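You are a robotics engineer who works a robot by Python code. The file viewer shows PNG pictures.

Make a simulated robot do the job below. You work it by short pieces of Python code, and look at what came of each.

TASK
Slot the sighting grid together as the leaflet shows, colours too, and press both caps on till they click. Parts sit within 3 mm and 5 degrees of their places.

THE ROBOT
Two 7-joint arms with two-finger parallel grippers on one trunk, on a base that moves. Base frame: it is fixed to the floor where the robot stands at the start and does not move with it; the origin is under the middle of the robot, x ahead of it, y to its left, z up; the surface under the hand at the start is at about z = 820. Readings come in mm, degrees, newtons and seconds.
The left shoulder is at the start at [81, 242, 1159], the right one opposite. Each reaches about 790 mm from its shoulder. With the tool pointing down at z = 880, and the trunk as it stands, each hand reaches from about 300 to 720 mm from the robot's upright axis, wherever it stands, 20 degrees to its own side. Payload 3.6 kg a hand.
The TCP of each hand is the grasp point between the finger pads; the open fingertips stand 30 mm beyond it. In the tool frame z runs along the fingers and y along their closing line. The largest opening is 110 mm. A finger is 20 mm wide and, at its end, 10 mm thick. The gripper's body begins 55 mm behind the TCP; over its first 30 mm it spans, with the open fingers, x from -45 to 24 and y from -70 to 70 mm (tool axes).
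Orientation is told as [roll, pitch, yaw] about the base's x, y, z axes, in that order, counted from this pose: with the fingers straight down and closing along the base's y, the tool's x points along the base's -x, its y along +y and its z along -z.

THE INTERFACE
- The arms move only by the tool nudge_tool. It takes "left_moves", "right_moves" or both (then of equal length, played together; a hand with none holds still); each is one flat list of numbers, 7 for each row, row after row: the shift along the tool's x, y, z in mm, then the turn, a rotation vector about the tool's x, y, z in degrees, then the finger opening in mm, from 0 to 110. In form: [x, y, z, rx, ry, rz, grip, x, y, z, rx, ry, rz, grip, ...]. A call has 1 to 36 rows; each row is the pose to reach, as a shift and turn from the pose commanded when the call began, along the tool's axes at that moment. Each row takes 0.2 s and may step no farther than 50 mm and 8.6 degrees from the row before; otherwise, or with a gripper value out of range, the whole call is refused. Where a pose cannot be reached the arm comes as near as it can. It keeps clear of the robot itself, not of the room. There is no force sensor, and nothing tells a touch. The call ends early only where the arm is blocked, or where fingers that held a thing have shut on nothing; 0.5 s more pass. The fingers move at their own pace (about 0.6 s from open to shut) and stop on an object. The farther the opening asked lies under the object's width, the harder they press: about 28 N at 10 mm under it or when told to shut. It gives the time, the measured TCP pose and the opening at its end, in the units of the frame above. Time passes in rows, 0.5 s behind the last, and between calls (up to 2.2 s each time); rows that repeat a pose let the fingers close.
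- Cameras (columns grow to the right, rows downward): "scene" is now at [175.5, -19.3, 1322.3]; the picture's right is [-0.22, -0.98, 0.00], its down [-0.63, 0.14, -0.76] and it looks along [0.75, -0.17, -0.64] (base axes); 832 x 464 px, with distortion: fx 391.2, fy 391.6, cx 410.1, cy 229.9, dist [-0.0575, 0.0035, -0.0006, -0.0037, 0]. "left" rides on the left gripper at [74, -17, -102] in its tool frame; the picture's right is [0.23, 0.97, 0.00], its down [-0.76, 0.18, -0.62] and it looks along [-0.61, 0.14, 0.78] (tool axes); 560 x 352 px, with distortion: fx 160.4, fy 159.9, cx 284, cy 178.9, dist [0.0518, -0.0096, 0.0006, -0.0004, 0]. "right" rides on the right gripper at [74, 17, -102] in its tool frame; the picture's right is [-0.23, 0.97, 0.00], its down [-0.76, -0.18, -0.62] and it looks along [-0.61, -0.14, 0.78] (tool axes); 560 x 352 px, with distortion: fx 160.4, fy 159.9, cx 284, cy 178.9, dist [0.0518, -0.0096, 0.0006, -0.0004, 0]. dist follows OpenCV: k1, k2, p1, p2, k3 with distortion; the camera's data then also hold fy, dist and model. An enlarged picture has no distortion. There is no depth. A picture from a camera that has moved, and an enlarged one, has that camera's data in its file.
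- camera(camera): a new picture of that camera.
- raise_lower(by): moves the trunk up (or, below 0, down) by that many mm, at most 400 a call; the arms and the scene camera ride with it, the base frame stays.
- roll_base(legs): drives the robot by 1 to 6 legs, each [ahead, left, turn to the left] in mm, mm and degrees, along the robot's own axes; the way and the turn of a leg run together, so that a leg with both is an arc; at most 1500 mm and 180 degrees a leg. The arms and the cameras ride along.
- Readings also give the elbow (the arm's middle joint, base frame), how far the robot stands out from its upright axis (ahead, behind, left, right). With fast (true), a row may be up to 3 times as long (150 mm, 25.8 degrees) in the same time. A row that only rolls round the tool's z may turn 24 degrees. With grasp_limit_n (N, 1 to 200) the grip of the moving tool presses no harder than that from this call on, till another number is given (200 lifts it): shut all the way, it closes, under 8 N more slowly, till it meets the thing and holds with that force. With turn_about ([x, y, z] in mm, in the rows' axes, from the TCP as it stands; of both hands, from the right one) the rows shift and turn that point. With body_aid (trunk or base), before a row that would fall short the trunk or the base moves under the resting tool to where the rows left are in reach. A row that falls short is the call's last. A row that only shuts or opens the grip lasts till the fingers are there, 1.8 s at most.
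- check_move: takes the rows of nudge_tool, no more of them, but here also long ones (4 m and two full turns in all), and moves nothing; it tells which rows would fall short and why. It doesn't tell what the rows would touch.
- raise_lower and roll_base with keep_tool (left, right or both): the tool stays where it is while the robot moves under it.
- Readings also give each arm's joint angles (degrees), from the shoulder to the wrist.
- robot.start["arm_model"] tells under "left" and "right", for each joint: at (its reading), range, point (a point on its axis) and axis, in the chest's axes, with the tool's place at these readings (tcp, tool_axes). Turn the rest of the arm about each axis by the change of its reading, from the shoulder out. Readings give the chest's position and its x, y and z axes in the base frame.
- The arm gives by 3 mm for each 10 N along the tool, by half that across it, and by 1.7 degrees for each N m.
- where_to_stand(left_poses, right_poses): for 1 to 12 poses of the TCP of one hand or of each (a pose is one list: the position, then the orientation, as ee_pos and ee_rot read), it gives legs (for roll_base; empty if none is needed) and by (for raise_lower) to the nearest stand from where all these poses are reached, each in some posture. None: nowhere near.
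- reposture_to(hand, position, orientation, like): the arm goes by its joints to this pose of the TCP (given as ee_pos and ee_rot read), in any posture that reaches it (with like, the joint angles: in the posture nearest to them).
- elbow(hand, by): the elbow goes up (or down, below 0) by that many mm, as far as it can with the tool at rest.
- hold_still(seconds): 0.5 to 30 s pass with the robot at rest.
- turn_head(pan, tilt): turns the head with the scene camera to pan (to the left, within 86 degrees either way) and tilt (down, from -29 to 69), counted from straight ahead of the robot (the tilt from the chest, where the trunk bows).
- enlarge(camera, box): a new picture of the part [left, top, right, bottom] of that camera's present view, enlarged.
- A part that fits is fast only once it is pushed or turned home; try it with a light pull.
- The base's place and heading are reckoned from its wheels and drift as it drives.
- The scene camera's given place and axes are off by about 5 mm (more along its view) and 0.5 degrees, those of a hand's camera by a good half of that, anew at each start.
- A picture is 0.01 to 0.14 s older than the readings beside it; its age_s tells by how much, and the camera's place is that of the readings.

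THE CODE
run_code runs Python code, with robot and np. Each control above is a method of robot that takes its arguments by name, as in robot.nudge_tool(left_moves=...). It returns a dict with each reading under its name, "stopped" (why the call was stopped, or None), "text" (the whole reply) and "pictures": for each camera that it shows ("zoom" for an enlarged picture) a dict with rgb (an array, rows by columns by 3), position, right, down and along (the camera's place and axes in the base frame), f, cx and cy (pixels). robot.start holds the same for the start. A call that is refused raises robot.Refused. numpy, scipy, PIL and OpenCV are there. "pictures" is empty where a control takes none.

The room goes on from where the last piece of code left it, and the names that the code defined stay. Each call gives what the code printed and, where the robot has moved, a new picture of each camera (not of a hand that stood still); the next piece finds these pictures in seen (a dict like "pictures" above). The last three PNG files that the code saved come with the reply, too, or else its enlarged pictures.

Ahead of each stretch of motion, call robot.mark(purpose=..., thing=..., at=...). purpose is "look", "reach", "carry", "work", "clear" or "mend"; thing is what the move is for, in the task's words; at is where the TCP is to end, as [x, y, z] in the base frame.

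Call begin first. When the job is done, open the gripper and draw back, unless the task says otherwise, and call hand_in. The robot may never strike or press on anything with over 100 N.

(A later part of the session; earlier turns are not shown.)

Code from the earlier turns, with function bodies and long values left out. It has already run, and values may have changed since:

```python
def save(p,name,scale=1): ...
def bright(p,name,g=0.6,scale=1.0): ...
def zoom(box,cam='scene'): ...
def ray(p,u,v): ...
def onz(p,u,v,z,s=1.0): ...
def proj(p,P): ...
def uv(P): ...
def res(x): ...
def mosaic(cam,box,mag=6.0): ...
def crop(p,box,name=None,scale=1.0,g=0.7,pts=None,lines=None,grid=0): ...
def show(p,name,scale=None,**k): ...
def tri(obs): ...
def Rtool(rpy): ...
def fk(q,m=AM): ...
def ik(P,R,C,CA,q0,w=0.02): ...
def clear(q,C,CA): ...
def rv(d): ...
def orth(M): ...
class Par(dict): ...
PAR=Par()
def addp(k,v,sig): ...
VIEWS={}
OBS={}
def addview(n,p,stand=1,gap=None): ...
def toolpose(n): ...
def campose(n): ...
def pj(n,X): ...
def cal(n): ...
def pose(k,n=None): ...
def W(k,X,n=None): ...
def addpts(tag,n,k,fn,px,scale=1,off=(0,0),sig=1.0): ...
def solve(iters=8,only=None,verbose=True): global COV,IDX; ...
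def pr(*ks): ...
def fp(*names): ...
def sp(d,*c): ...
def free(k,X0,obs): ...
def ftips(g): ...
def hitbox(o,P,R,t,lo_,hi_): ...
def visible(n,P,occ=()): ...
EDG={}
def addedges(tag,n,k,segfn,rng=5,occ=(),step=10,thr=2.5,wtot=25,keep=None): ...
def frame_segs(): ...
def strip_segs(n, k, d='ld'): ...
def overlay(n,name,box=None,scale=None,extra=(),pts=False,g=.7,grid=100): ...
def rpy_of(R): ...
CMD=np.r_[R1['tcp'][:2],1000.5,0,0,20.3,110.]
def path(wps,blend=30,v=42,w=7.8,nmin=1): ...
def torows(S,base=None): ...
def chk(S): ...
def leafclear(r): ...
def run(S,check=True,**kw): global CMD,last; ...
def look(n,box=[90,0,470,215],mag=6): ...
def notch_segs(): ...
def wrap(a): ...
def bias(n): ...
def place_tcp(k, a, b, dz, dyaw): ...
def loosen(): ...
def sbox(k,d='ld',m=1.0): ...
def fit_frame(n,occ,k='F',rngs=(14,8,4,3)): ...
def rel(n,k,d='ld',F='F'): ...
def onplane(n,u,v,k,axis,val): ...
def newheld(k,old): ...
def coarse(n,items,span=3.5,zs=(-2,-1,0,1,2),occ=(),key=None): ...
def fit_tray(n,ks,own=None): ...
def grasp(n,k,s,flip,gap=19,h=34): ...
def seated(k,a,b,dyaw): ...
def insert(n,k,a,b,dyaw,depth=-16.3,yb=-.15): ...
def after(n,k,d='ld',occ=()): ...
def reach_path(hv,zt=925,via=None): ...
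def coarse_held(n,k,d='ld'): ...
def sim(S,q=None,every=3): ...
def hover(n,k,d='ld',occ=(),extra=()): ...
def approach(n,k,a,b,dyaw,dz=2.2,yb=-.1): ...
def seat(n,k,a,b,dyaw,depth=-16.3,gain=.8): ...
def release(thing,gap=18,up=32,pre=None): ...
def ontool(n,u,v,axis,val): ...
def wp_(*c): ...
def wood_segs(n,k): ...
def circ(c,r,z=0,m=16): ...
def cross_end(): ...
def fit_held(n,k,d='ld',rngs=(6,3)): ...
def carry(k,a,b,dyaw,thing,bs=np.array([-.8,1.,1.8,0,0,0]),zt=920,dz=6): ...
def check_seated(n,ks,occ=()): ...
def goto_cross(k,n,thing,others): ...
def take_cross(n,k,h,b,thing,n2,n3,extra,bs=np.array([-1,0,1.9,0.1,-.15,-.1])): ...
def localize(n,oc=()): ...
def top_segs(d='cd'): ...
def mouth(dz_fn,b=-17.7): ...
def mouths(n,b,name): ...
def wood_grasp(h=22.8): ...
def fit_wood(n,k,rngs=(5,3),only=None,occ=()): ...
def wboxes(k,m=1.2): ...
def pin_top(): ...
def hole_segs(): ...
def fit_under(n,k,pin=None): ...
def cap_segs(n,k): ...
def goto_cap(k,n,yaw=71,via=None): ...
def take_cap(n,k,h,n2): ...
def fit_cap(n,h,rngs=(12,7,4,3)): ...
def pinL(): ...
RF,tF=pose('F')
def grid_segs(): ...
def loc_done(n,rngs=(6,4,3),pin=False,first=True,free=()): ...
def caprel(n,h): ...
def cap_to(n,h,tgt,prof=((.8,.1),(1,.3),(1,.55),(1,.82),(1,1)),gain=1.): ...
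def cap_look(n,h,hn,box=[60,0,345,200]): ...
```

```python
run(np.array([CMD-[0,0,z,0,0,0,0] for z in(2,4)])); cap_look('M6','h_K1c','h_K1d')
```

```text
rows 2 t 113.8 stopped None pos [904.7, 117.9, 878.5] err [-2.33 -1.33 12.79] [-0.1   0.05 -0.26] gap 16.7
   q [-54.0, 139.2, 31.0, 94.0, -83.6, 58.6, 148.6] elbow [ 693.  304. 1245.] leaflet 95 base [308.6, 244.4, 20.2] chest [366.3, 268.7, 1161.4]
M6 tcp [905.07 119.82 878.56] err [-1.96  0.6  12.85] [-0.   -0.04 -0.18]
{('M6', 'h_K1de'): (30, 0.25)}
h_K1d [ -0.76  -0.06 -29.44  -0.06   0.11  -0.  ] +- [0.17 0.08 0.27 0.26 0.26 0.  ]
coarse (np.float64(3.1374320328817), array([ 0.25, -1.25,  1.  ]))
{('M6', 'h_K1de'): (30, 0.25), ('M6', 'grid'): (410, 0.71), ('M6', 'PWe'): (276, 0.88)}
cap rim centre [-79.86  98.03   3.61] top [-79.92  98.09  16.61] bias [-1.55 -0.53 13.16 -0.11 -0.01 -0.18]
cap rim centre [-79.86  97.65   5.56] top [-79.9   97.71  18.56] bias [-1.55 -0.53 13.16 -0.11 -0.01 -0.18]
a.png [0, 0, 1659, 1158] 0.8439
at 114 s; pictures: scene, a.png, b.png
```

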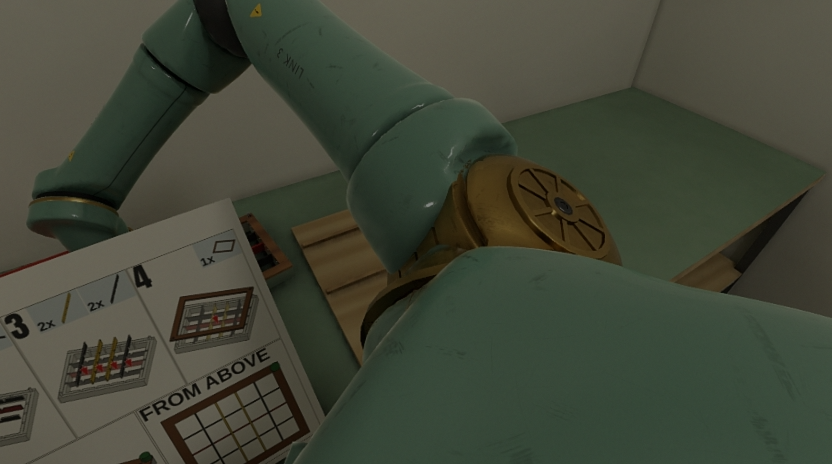

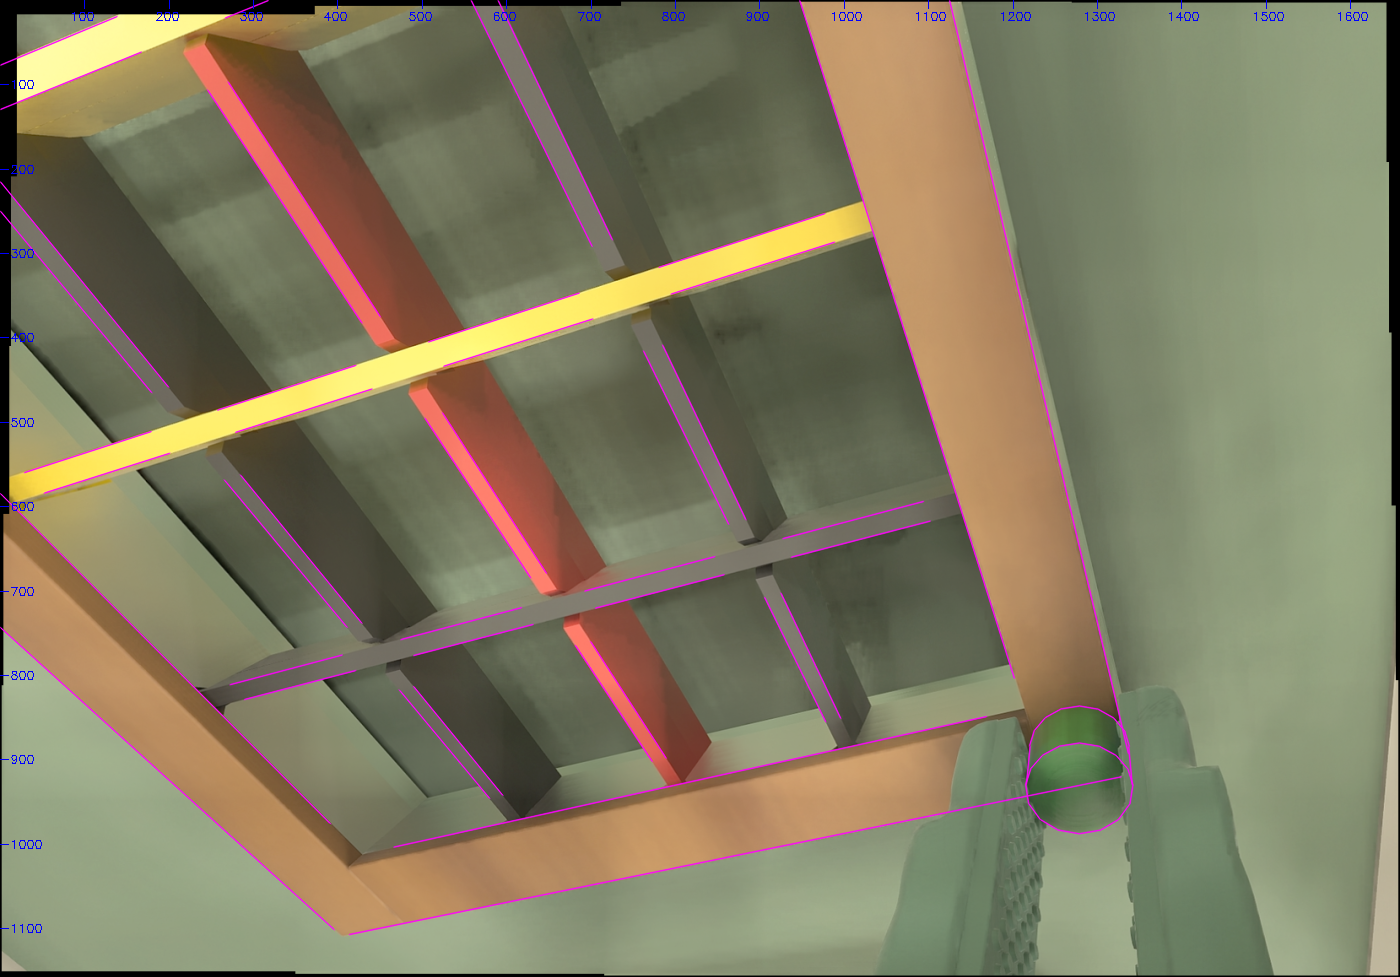

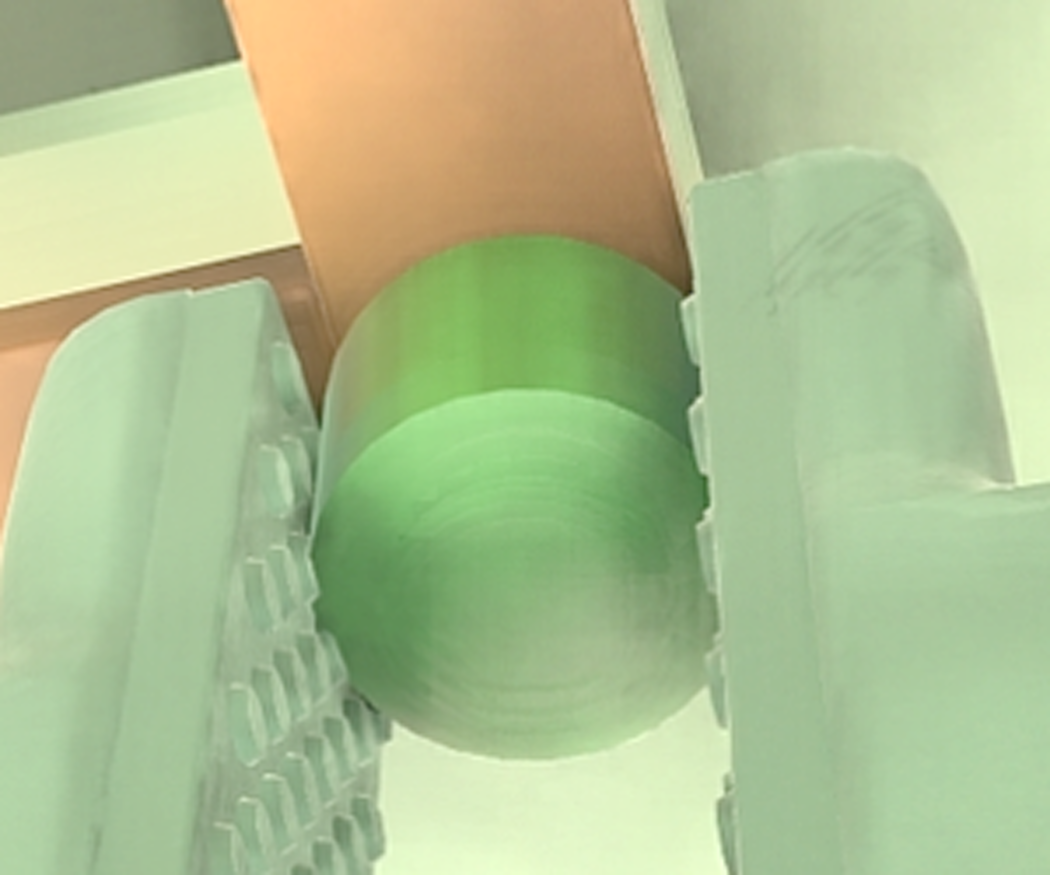

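```python
Cpress=CMD.copy()
run(np.array([CMD+[0,0,z,0,0,0,0] for z in(4,9,12.5,14.8)]))
cap_look('M7','h_K1d','h_K1e'); pr('n_M7')
```

```text
rows 4 t 115.0 stopped None pos [906.6, 119.1, 882.4] err [-0.43 -0.13  1.89] [0.1  0.15 0.04] gap 16.7
   q [-53.0, 139.1, 30.8, 94.5, -83.3, 59.2, 148.1] elbow [ 695.  302. 1248.] leaflet 96 base [308.7, 244.4, 20.2] chest [367.1, 268.0, 1161.4]
M7 tcp [905.99 118.91 883.3 ] err [-1.04 -0.32  2.79] [ 0.19  0.12 -0.13]
{('M7', 'h_K1ee'): (30, 0.16)}
h_K1e [ -0.86  -0.04 -29.26  -0.02   0.1   -0.  ] +- [0.17 0.08 0.27 0.25 0.26 0.  ]
coarse (np.float64(3.102656014976989), array([ 0.5 , -0.25, -1.  ]))
{('M7', 'h_K1ee'): (30, 0.16), ('M7', 'grid'): (413, 0.73), ('M7', 'PWe'): (283, 0.89)}
cap rim centre [-79.41  97.85   9.43] top [-79.38  97.94  22.43] bias [-0.9  -0.47  2.23  0.18  0.12 -0.04]
cap rim centre [-79.43  97.75   9.61] top [-79.4   97.83  22.61] bias [-0.9  -0.47  2.23  0.18  0.12 -0.04]
a.png [0, 0, 1659, 1158] 0.8439
n_M7 [ 0.14 -0.15 -0.56 -0.01 -0.    0.09] +- [0.06 0.06 0.12 0.05 0.04 0.03]
at 115 s; pictures: scene, right, a.png, b.png
```

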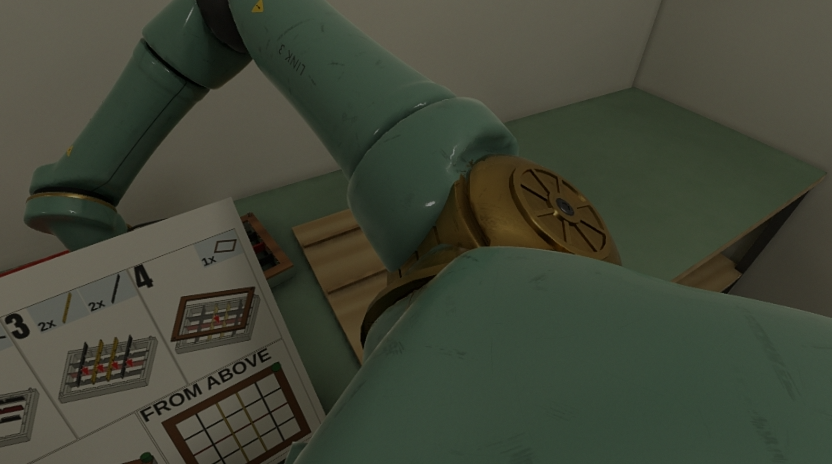

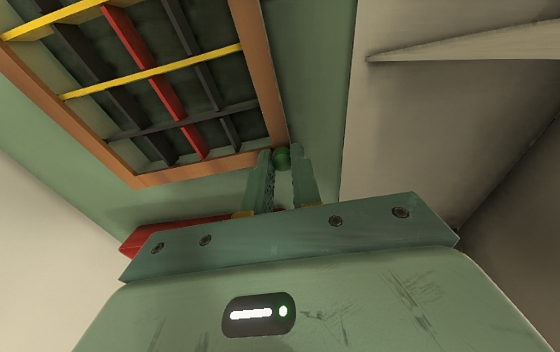

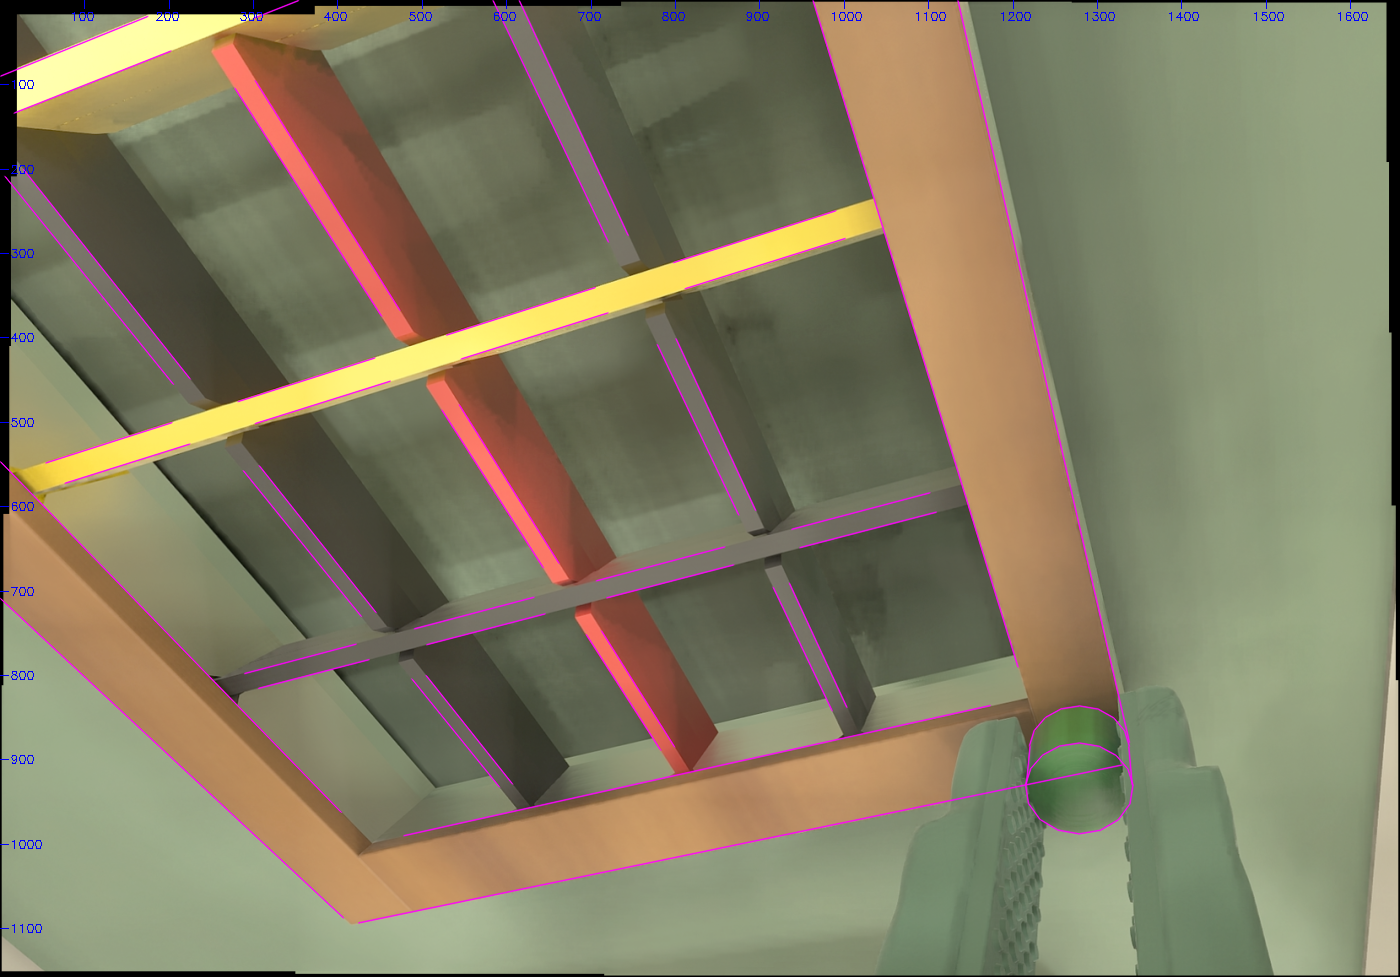

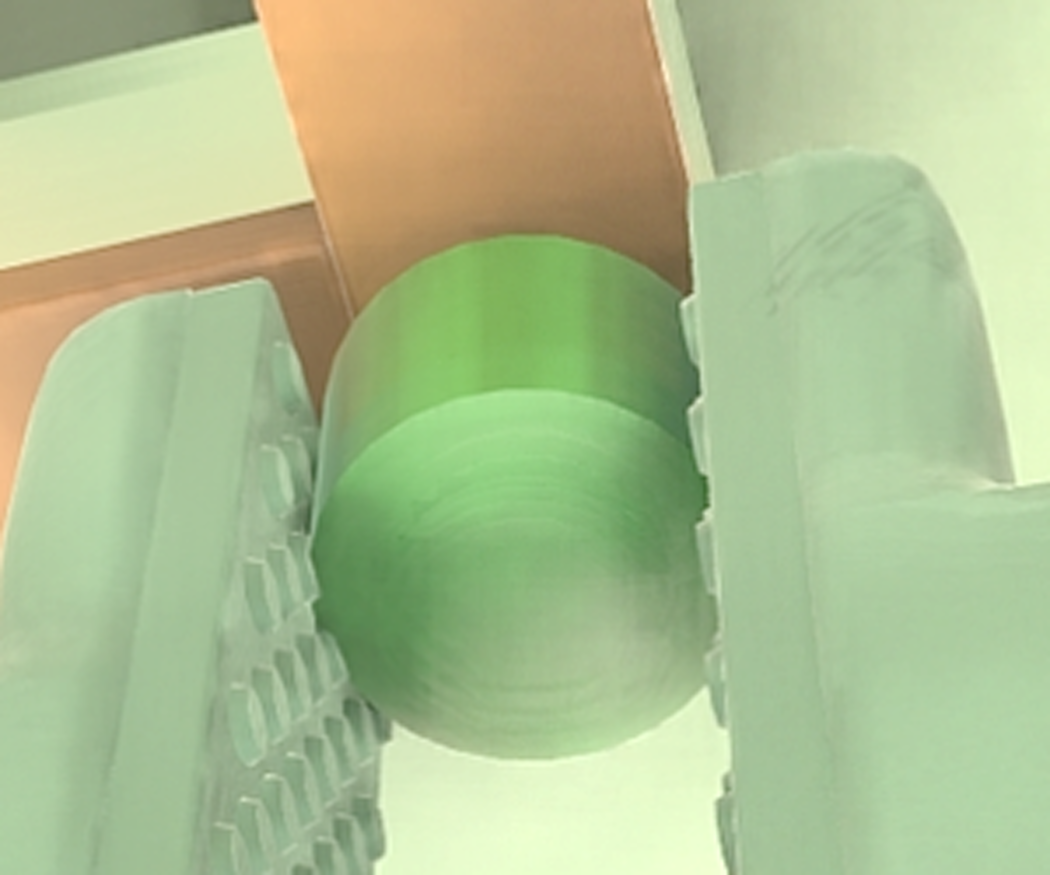

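```python
robot.mark(purpose='mend',thing='green cap',at=W('F',[-80,98,36])[0].round(0).tolist())
e=(W('h_K1e',[[0,0,0]],'M7')[0]-tF)@RF; dxy=RF@np.r_[(np.array([-80,97.9])-e[:2]),0]
run(np.array([CMD+np.r_[dxy*a+[0,0,z-e[2]],0,0,0,0] for a,z in((.5,14),(1,19),(1,17),(1,13),(1,9.5),(1,7.2))]))
cap_look('M8','h_K1e','h_K1f')
```

```text
rows 6 t 116.6 stopped None pos [904.2, 117.5, 881.1] err [-2.35 -2.06  3.  ] [0.   0.05 0.04] gap 16.7
   q [-54.0, 138.5, 31.7, 94.6, -84.7, 59.5, 148.7] elbow [ 692.  303. 1246.] leaflet 95 base [308.7, 244.4, 20.2] chest [367.1, 268.2, 1162.2]
M8 tcp [905.27 118.67 880.97] err [-1.28 -0.88  2.87] [-0.01  0.03  0.06]
{('M8', 'h_K1fe'): (30, 0.14)}
h_K1f [ -0.88  -0.02 -29.22   0.01   0.1   -0.  ] +- [0.17 0.08 0.27 0.25 0.25 0.  ]
coarse (np.float64(3.242958889604223), array([-0.25, -0.25, -1.  ]))
{('M8', 'h_K1fe'): (30, 0.14), ('M8', 'grid'): (413, 0.72), ('M8', 'PWe'): (277, 0.94)}
cap rim centre [-80.35  97.26   7.11] top [-80.34  97.33  20.11] bias [-1.51 -0.97  2.14  0.06  0.05  0.02]
cap rim centre [-80.36  97.25   7.14] top [-80.35  97.32  20.14] bias [-1.51 -0.97  2.14  0.06  0.05  0.02]
a.png [0, 0, 1659, 1158] 0.8439
at 117 s; pictures: scene, a.png, b.png
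```

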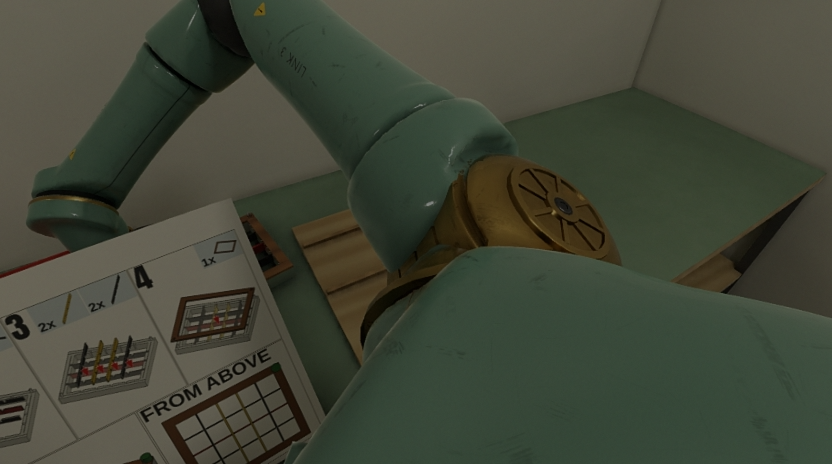

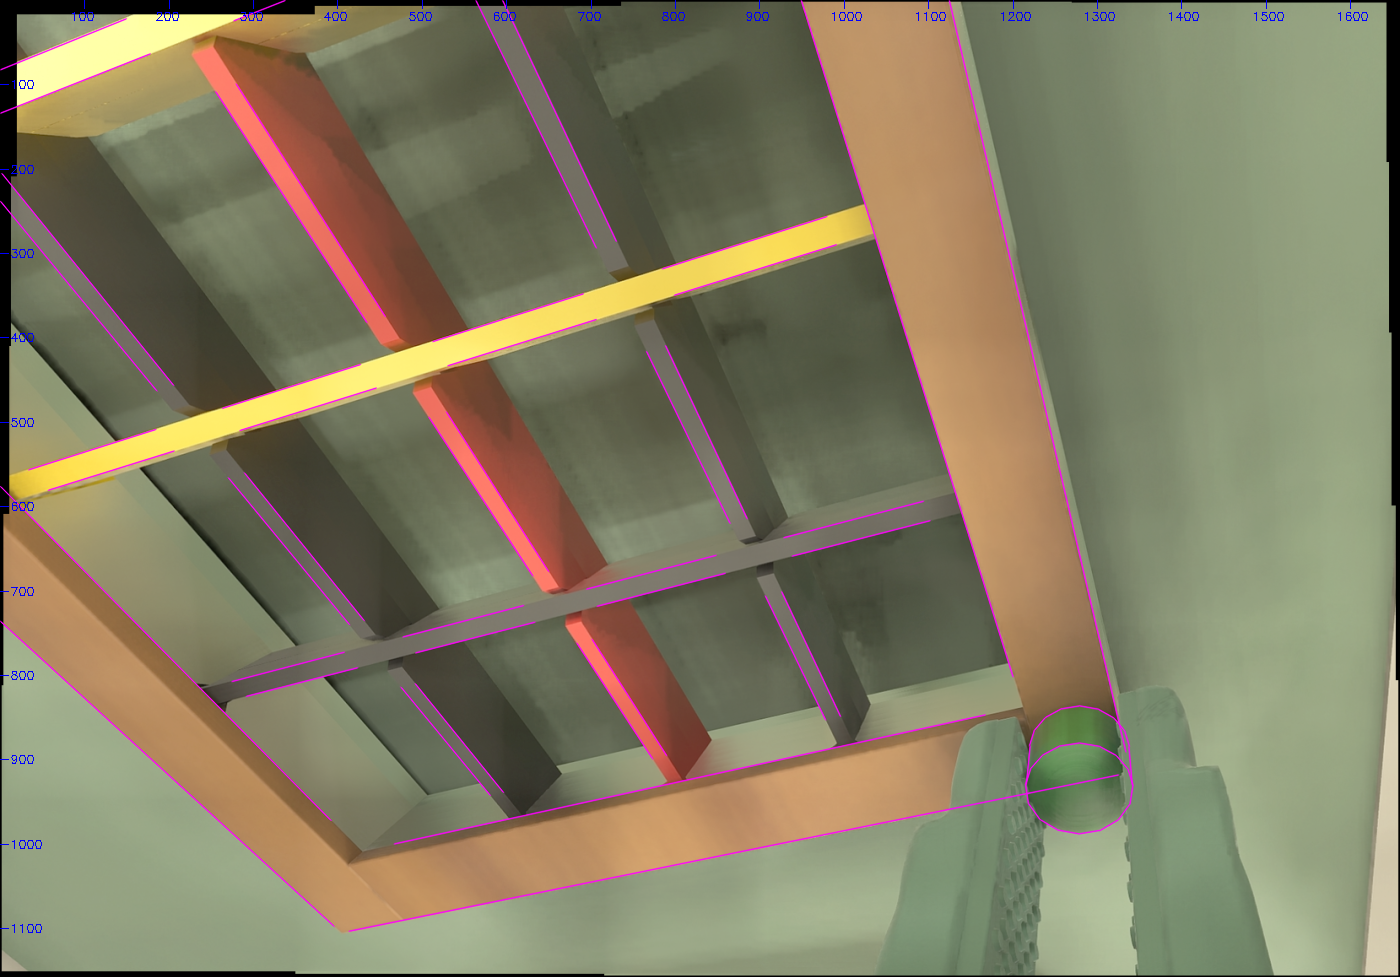

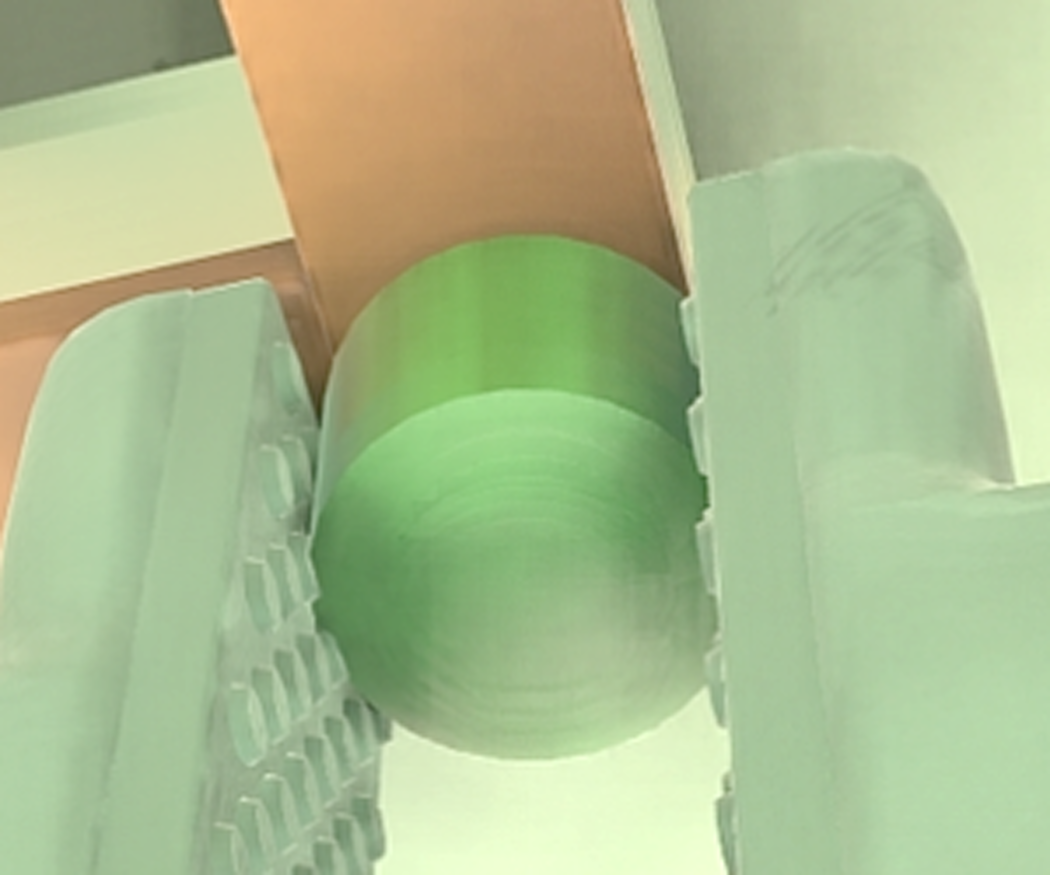

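```python
c=np.r_[CMD[:6],30]
run(np.array([c]+[c+[0,0,z,0,0,0,0] for z in(4,12,18)]))
def free_cap(n,k,ab,box=[60,0,345,200],z0=6.5):
    look(n,box); loc_done(n); addp(k,np.r_[tF+RF@np.r_[ab,z0],0,0,0],[1,1,3,1.5,1.5,1e-3]); fit_cap(n,k,(8,5,3,3)); pr(k); caprel(n,k)
    print('tips',(W('tool',[0,0,30],n)[0]-tF)@RF)
    o=(campose(n)[1]-tF)@RF; m=(W(k,[0,0,6.5])[0]-tF)@RF; d=m-o; s=np.dot(np.array(ab)-o[:2],d[:2])/np.dot(d[:2],d[:2]); print('rim height if centred',(o+s*d)-[0,0,6.5])
    c=pj(n,W(k,[0,0,6]))[0]; bx=[int(c[0]-150),int(c[1]-140),int(c[0]+150),int(c[1]+110)]; overlay(n,'a.png',bx,3.5); crop(VIEWS[n],bx,'b.png',3.5)
    for t in [t for t in OBS if t[0]==n]: del OBS[t]
free_cap('M9','PK1',[-80,98])
```

```text
rows 4 t 118.0 stopped None pos [905.5, 118.9, 898.2] err [-1.05 -0.66  2.1 ] [0.1  0.05 0.04] gap 30.6
   q [-51.1, 138.3, 31.4, 95.5, -84.0, 61.6, 147.5] elbow [ 691.  295. 1256.] leaflet 98 base [308.6, 244.4, 20.2] chest [367.0, 268.3, 1162.2]
M9 tcp [905.55 118.95 898.53] err [-0.99 -0.6   2.43] [ 0.05  0.13 -0.06]
coarse (np.float64(3.2435393346034793), array([-0.5,  0. ,  0. ]))
{('M9', 'grid'): (390, 0.7), ('M9', 'PWe'): (286, 0.79)}
{('M9', 'PK1e'): (60, 0.81)}
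{('M9', 'PK1e'): (60, 0.81)}
PK1 [904.99 117.8  850.5   -0.33  -0.16  -0.  ] +- [0.14 0.18 0.4  0.4  0.41 0.  ]
cap rim centre [-80.14  97.47   6.63] top [-80.2   97.53  19.63] bias [-1.47 -0.52  2.44  0.07  0.12 -0.05]
tips [-80.51  98.53  24.66]
rim height if centred [-80.04  98.01   5.62]
a.png [1126, 710, 1426, 960] 3.5
at 118 s; pictures: scene, right, a.png, b.png
```

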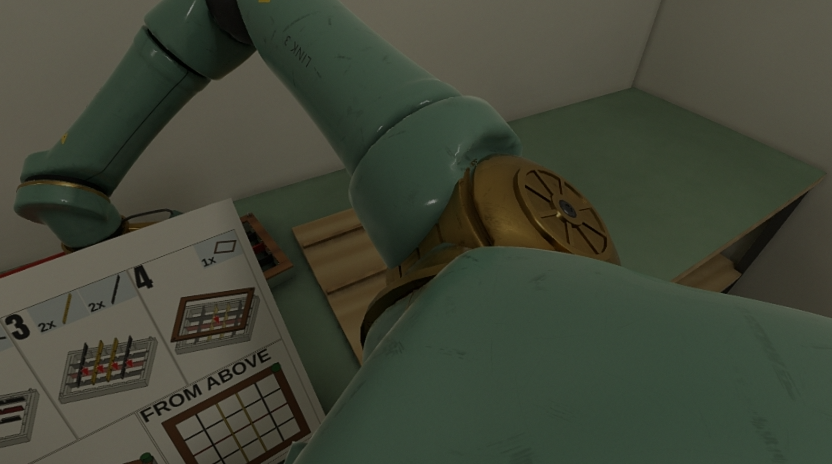

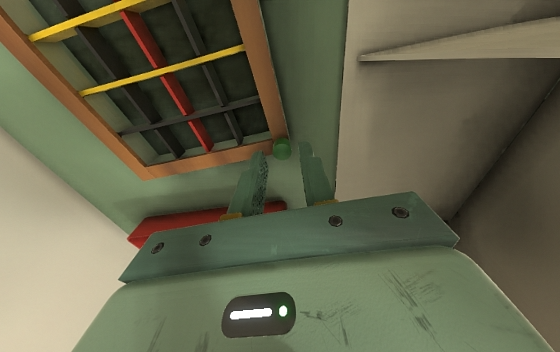

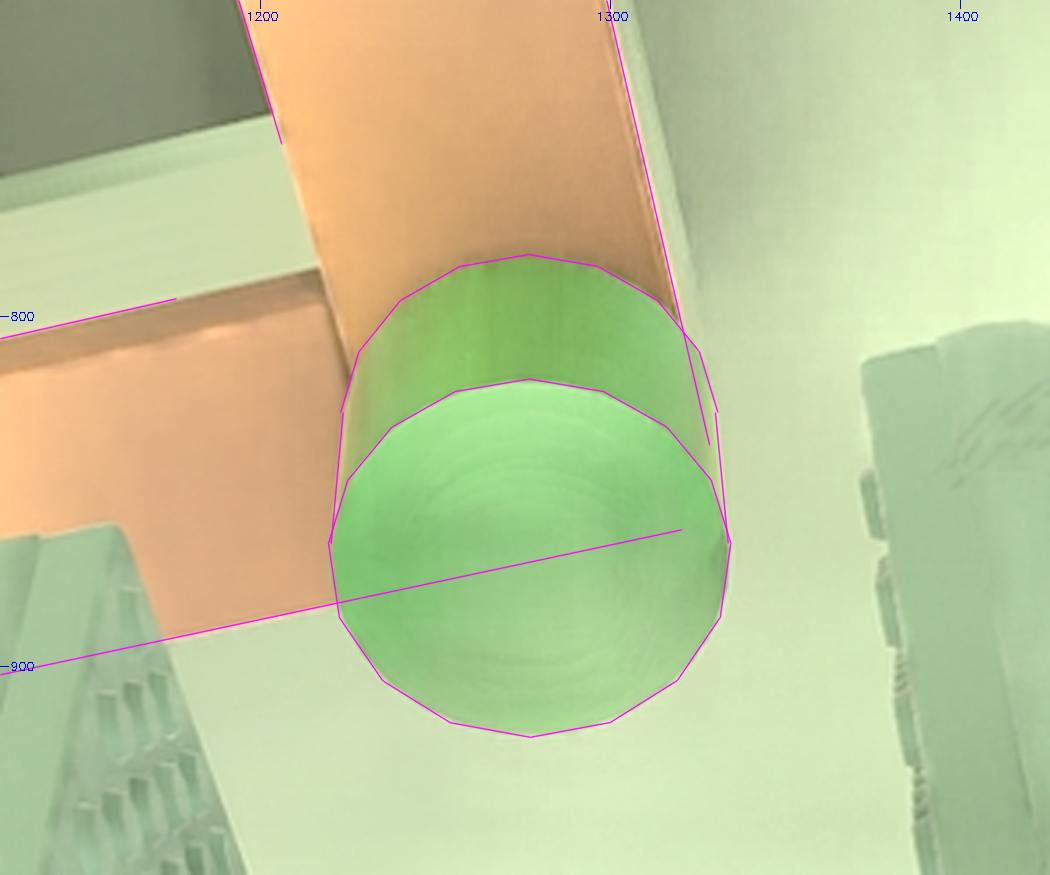

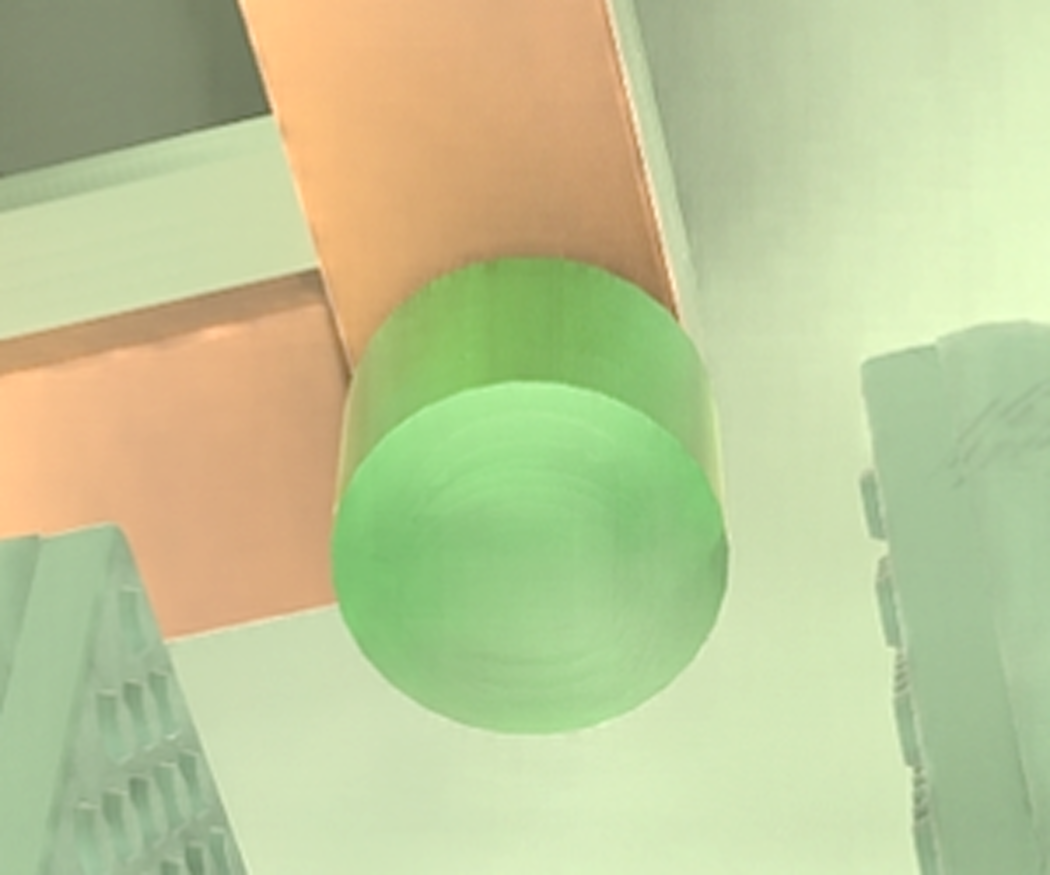

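```python
robot.mark(purpose='work',thing='green cap',at=W('F',[-80,98,48])[0].round(0).tolist())
Cup=CMD.copy(); d=RF@np.array([.5,-.5,0]); c=np.r_[CMD[:6],0]
run(np.array([c]+[c+np.r_[d+[0,0,-z],0,0,0,0] for z in(2,5,8.5,12.5,16.5,19.5,20)]))
def tips_look(n,box=[60,0,345,200]):
    look(n,box); loc_done(n); print('tips',(W('tool',[0,0,30],n)[0]-tF)@RF,'bias',bias(n)); overlay(n,'a.png')
    for t in [t for t in OBS if t[0]==n]: del OBS[t]
tips_look('M10')
```

```text
rows 8 t 120.0 stopped None pos [905.1, 118.2, 894.0] err [-1.75 -0.72 17.9 ] [-0.4   0.15 -0.06] gap 0.0
   q [-52.4, 138.8, 31.4, 94.5, -84.0, 60.6, 147.9] elbow [ 689.  303. 1252.] leaflet 96 base [308.6, 244.3, 20.2] chest [363.0, 267.8, 1165.2]
M10 tcp [905.3  119.24 893.76] err [-1.56  0.32 17.66] [-0.39 -0.1  -0.13]
coarse (np.float64(3.205854443068919), array([ 0.75, -0.5 ,  0.  ]))
{('M10', 'grid'): (396, 0.68), ('M10', 'PWe'): (285, 0.84)}
tips [-79.66  98.69  20.16] bias [-1.2  -0.01 17.94 -0.44 -0.05 -0.1 ]
a.png [0, 0, 1659, 1158] 0.8439
at 120 s; pictures: scene, right, a.png
```

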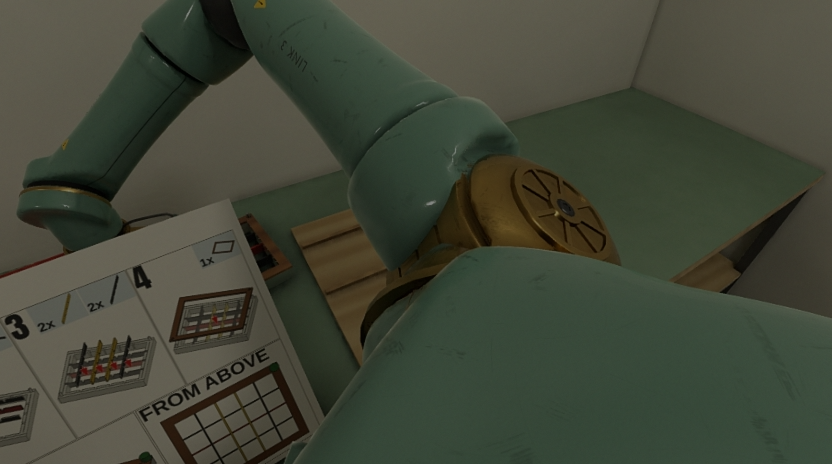

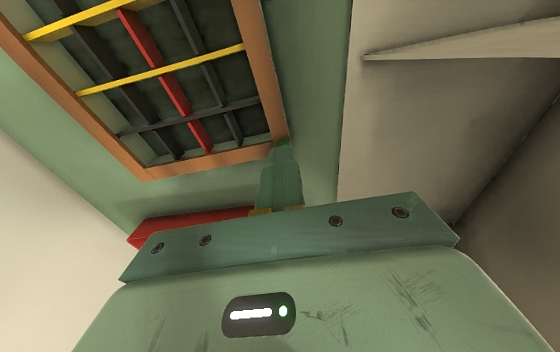

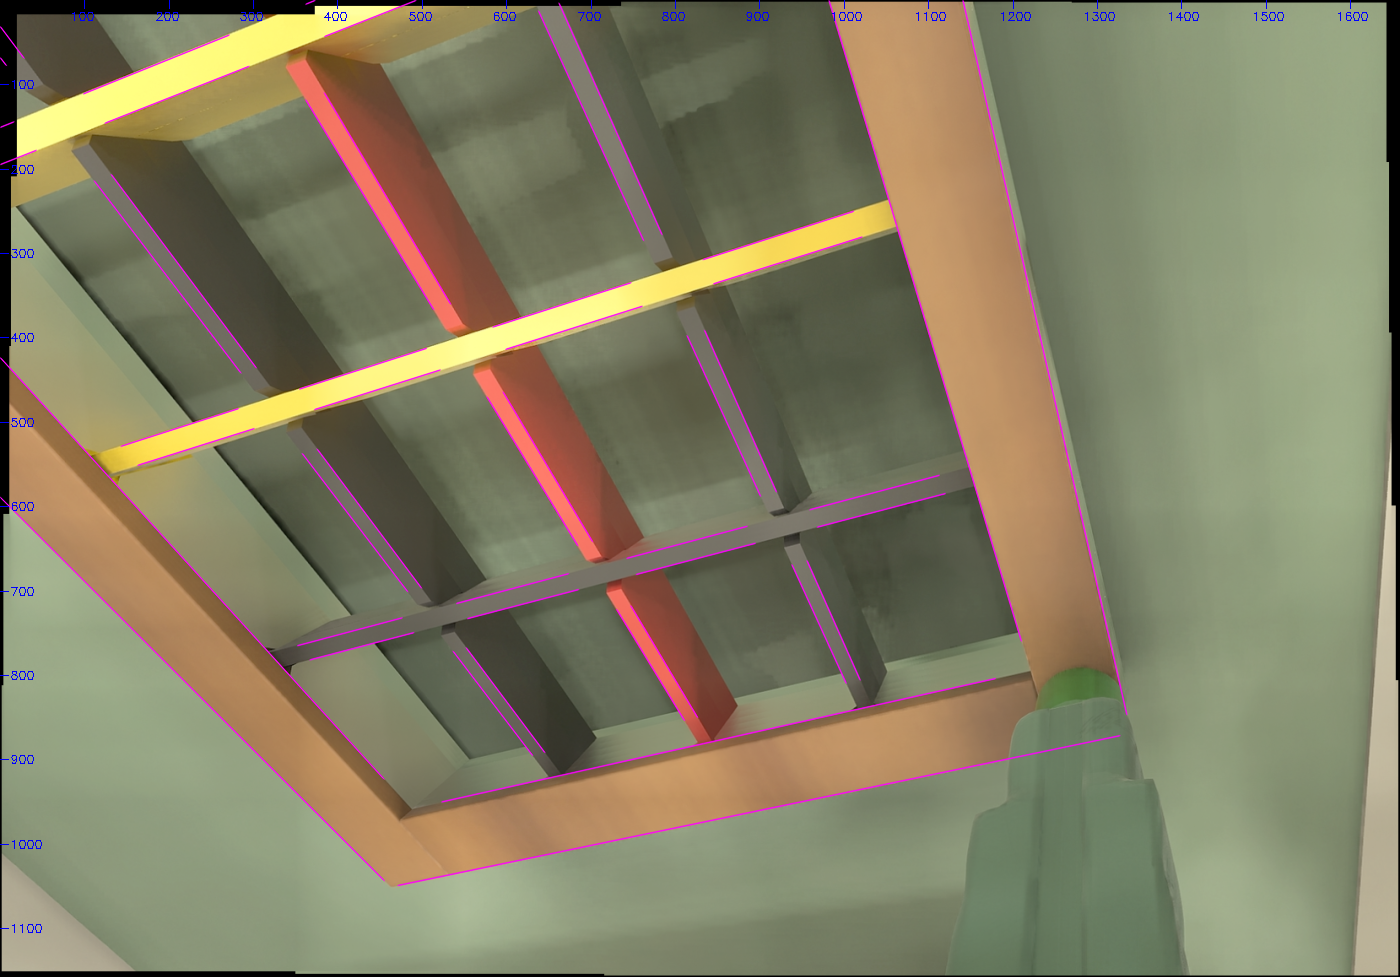

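```python
def rim_height(n,ab):
    addp('tmpK',np.r_[tF+RF@np.r_[ab,5.3],0,0,0],[1e-2,1e-2,3,1e-3,1e-3,1e-3]); f=cap_segs(n,'tmpK'); g0=VIEWS[n]['gap']; VIEWS[n]['gap']=60
    for rng in(4,3): addedges('rim',n,'tmpK',lambda:f()[2:6],rng,step=3); solve(only=['tmpK'],verbose=False)
    print(n,'rim if centred',round(PAR['tmpK'][2]-tF[2],2),len(EDG[(n,'rim')][2]),np.std(OBS[(n,'rim')]()).round(2)); del OBS[(n,'rim')]; del EDG[(n,'rim')]; VIEWS[n]['gap']=g0
for n in('M5','M6','M8','M9','M10'): rim_height(n,[-80,98])
run(np.array([np.r_[CMD[:6]+[0,0,z,0,0,0],g] for z,g in((5,0),(12,0),(18,0),(19,30),(19,30))]))
free_cap('M11','PK1b',[-80,98],z0=5.6); rim_height('M11',[-80,98])
```

```text
M5 rim if centred 4.77 16 0.59
M6 rim if centred 4.92 16 0.72
M8 rim if centred 5.55 16 0.66
M9 rim if centred 5.3 12 0.28
M10 rim if centred 4.74 14 0.6
rows 5 t 121.1 stopped None pos [906.2, 116.8, 895.3] err [-0.65 -2.12  0.2 ] [0.   0.25 0.04] gap 30.0
   q [-51.3, 138.7, 31.0, 95.2, -83.6, 61.2, 147.5] elbow [ 686.  298. 1254.] leaflet 98 base [308.7, 244.5, 20.2] chest [366.8, 267.9, 1161.7]
M11 tcp [906.14 118.91 897.46] err [-0.71 -0.01  2.36] [0.03 0.19 0.03]
coarse (np.float64(3.179518594986865), array([ 0.25, -0.25, -1.  ]))
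{('M11', 'grid'): (397, 0.66), ('M11', 'PWe'): (286, 0.83)}
{('M11', 'PK1be'): (60, 0.82)}
{('M11', 'PK1be'): (60, 0.82)}
PK1b [905.3  117.86 849.59  -0.26  -0.11   0.  ] +- [0.13 0.18 0.4  0.4  0.41 0.  ]
cap rim centre [-79.87  97.63   5.71] top [-79.91  97.67  18.71] bias [-0.68 -0.29  1.72  0.01  0.18  0.  ]
tips [-79.3   98.47  22.94]
rim height if centred [-79.82  97.96   5.12]
a.png [1132, 712, 1432, 962] 3.5
M11 rim if centred 4.87 14 0.52
at 121 s; pictures: scene, right, a.png, b.png
```

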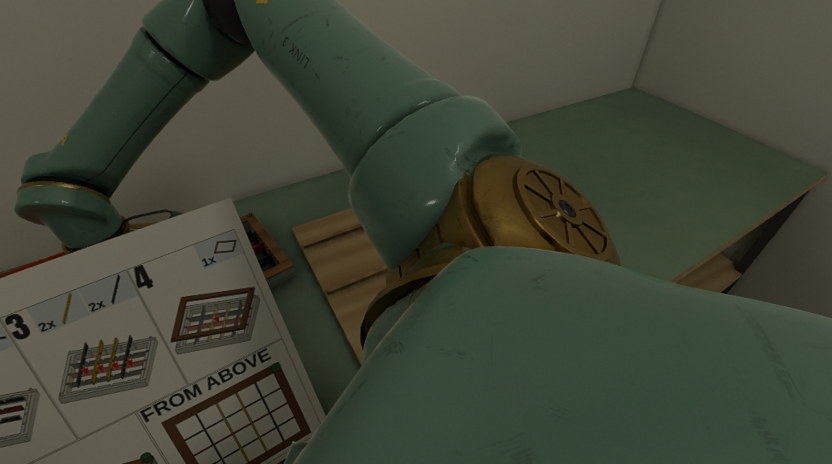

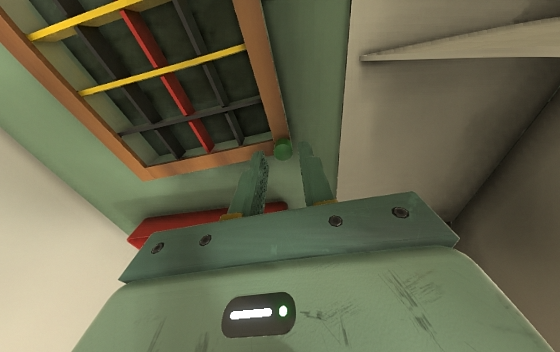

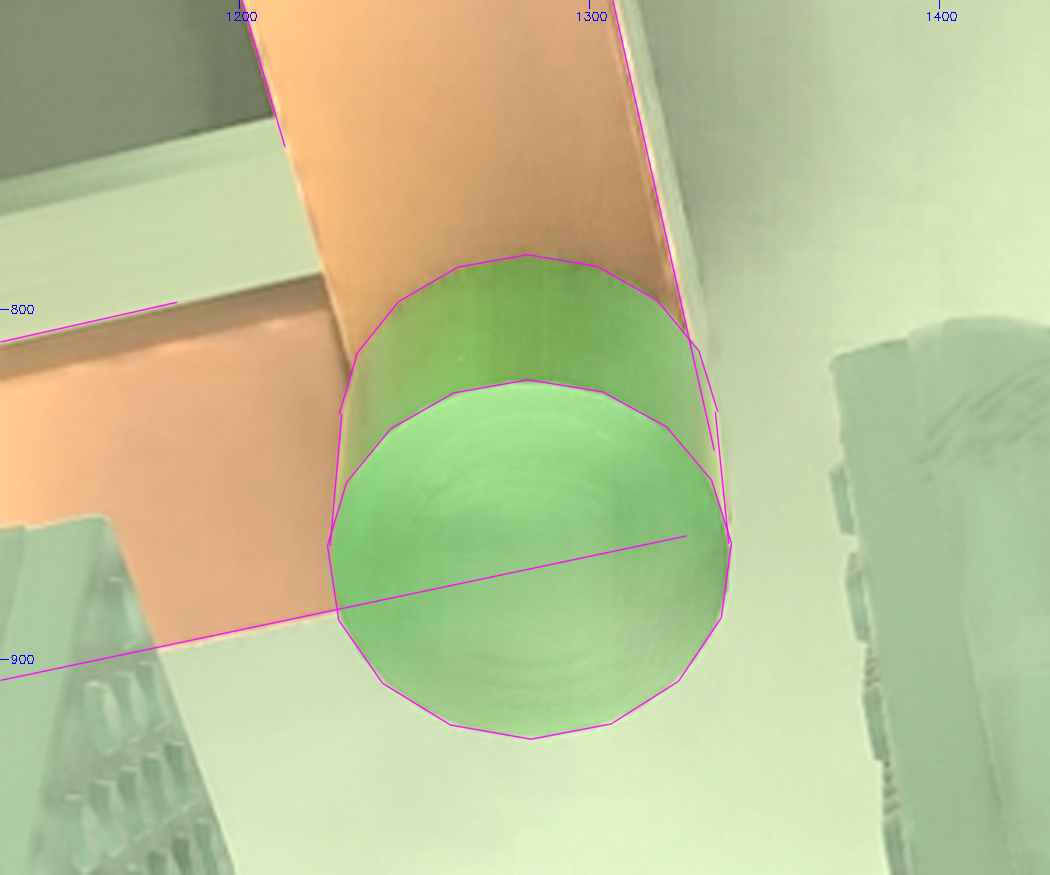

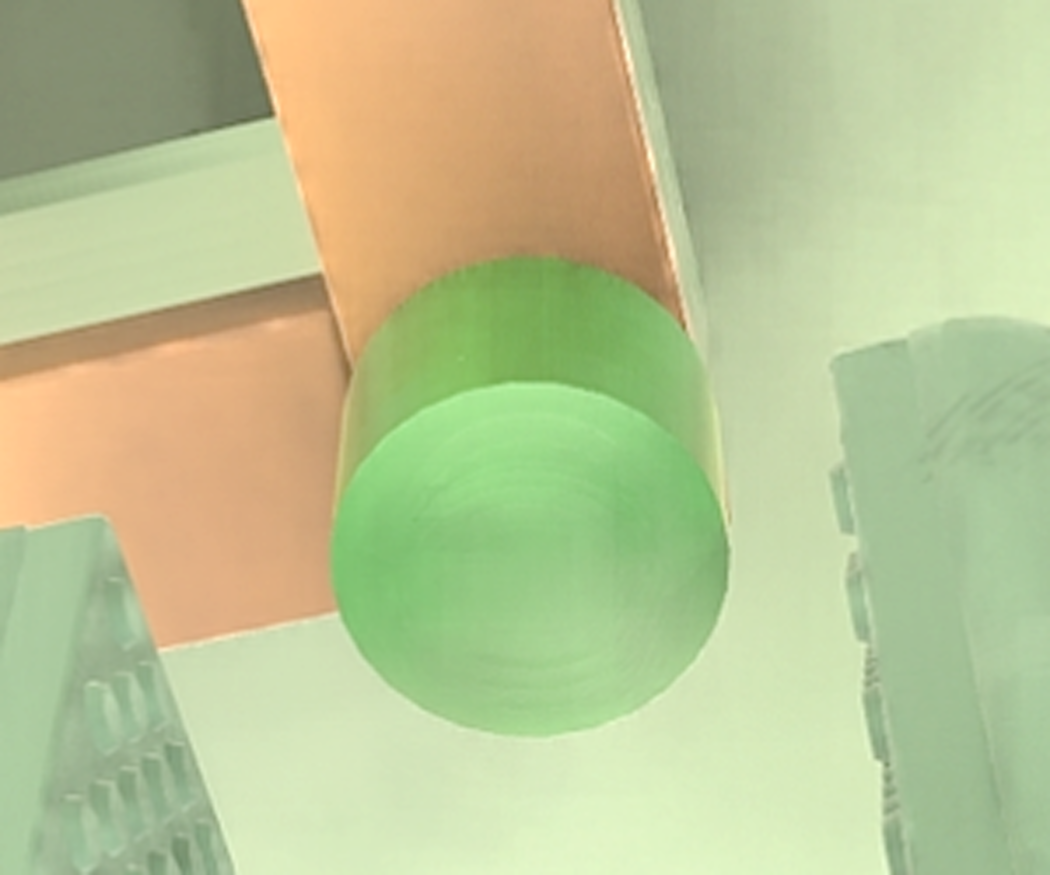

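```python
def light_pull(n,a,b,n2,box=[60,0,345,200],lim=1.5):
    e=(W('tool',[0,0,30],n)[0]-tF)@RF; d=RF@(np.array([a,b,9.0])-e)
    robot.mark(purpose='work',thing='green cap',at=(CMD[:3]+d+[0,0,3]).round(0).tolist())
    c=CMD+np.r_[d,0,0,0,0]
    S=[np.r_[CMD[:6]+np.r_[d*[1,1,s],0,0,0],24] for s in(.25,.7,1)]+[np.r_[c[:6],0]]
    run(np.array(S),grasp_limit_n=lim)
    tips_look(n2,box)
light_pull('M11',-79.85,98,'M12')
```

```text
rows 4 t 122.8 stopped None pos [904.5, 117.3, 884.2] err [-1.68 -1.35  3.04] [0.1  0.25 0.04] gap 17.6
   q [-53.1, 138.9, 30.9, 94.6, -83.7, 59.5, 148.2] elbow [ 690.  302. 1248.] leaflet 96 base [308.6, 244.4, 20.2] chest [366.6, 267.7, 1161.8]
M12 tcp [904.85 117.86 883.51] err [-1.33 -0.79  2.35] [ 0.08  0.29 -0.11]
coarse (np.float64(3.2003674512288454), array([ 0.75, -0.25,  0.  ]))
{('M12', 'grid'): (412, 0.74), ('M12', 'PWe'): (280, 0.8)}
tips [-79.91  97.24   9.84] bias [-0.93 -0.94  2.56  0.07  0.31 -0.05]
a.png [0, 0, 1659, 1158] 0.8439
at 123 s; pictures: scene, right, a.png
```

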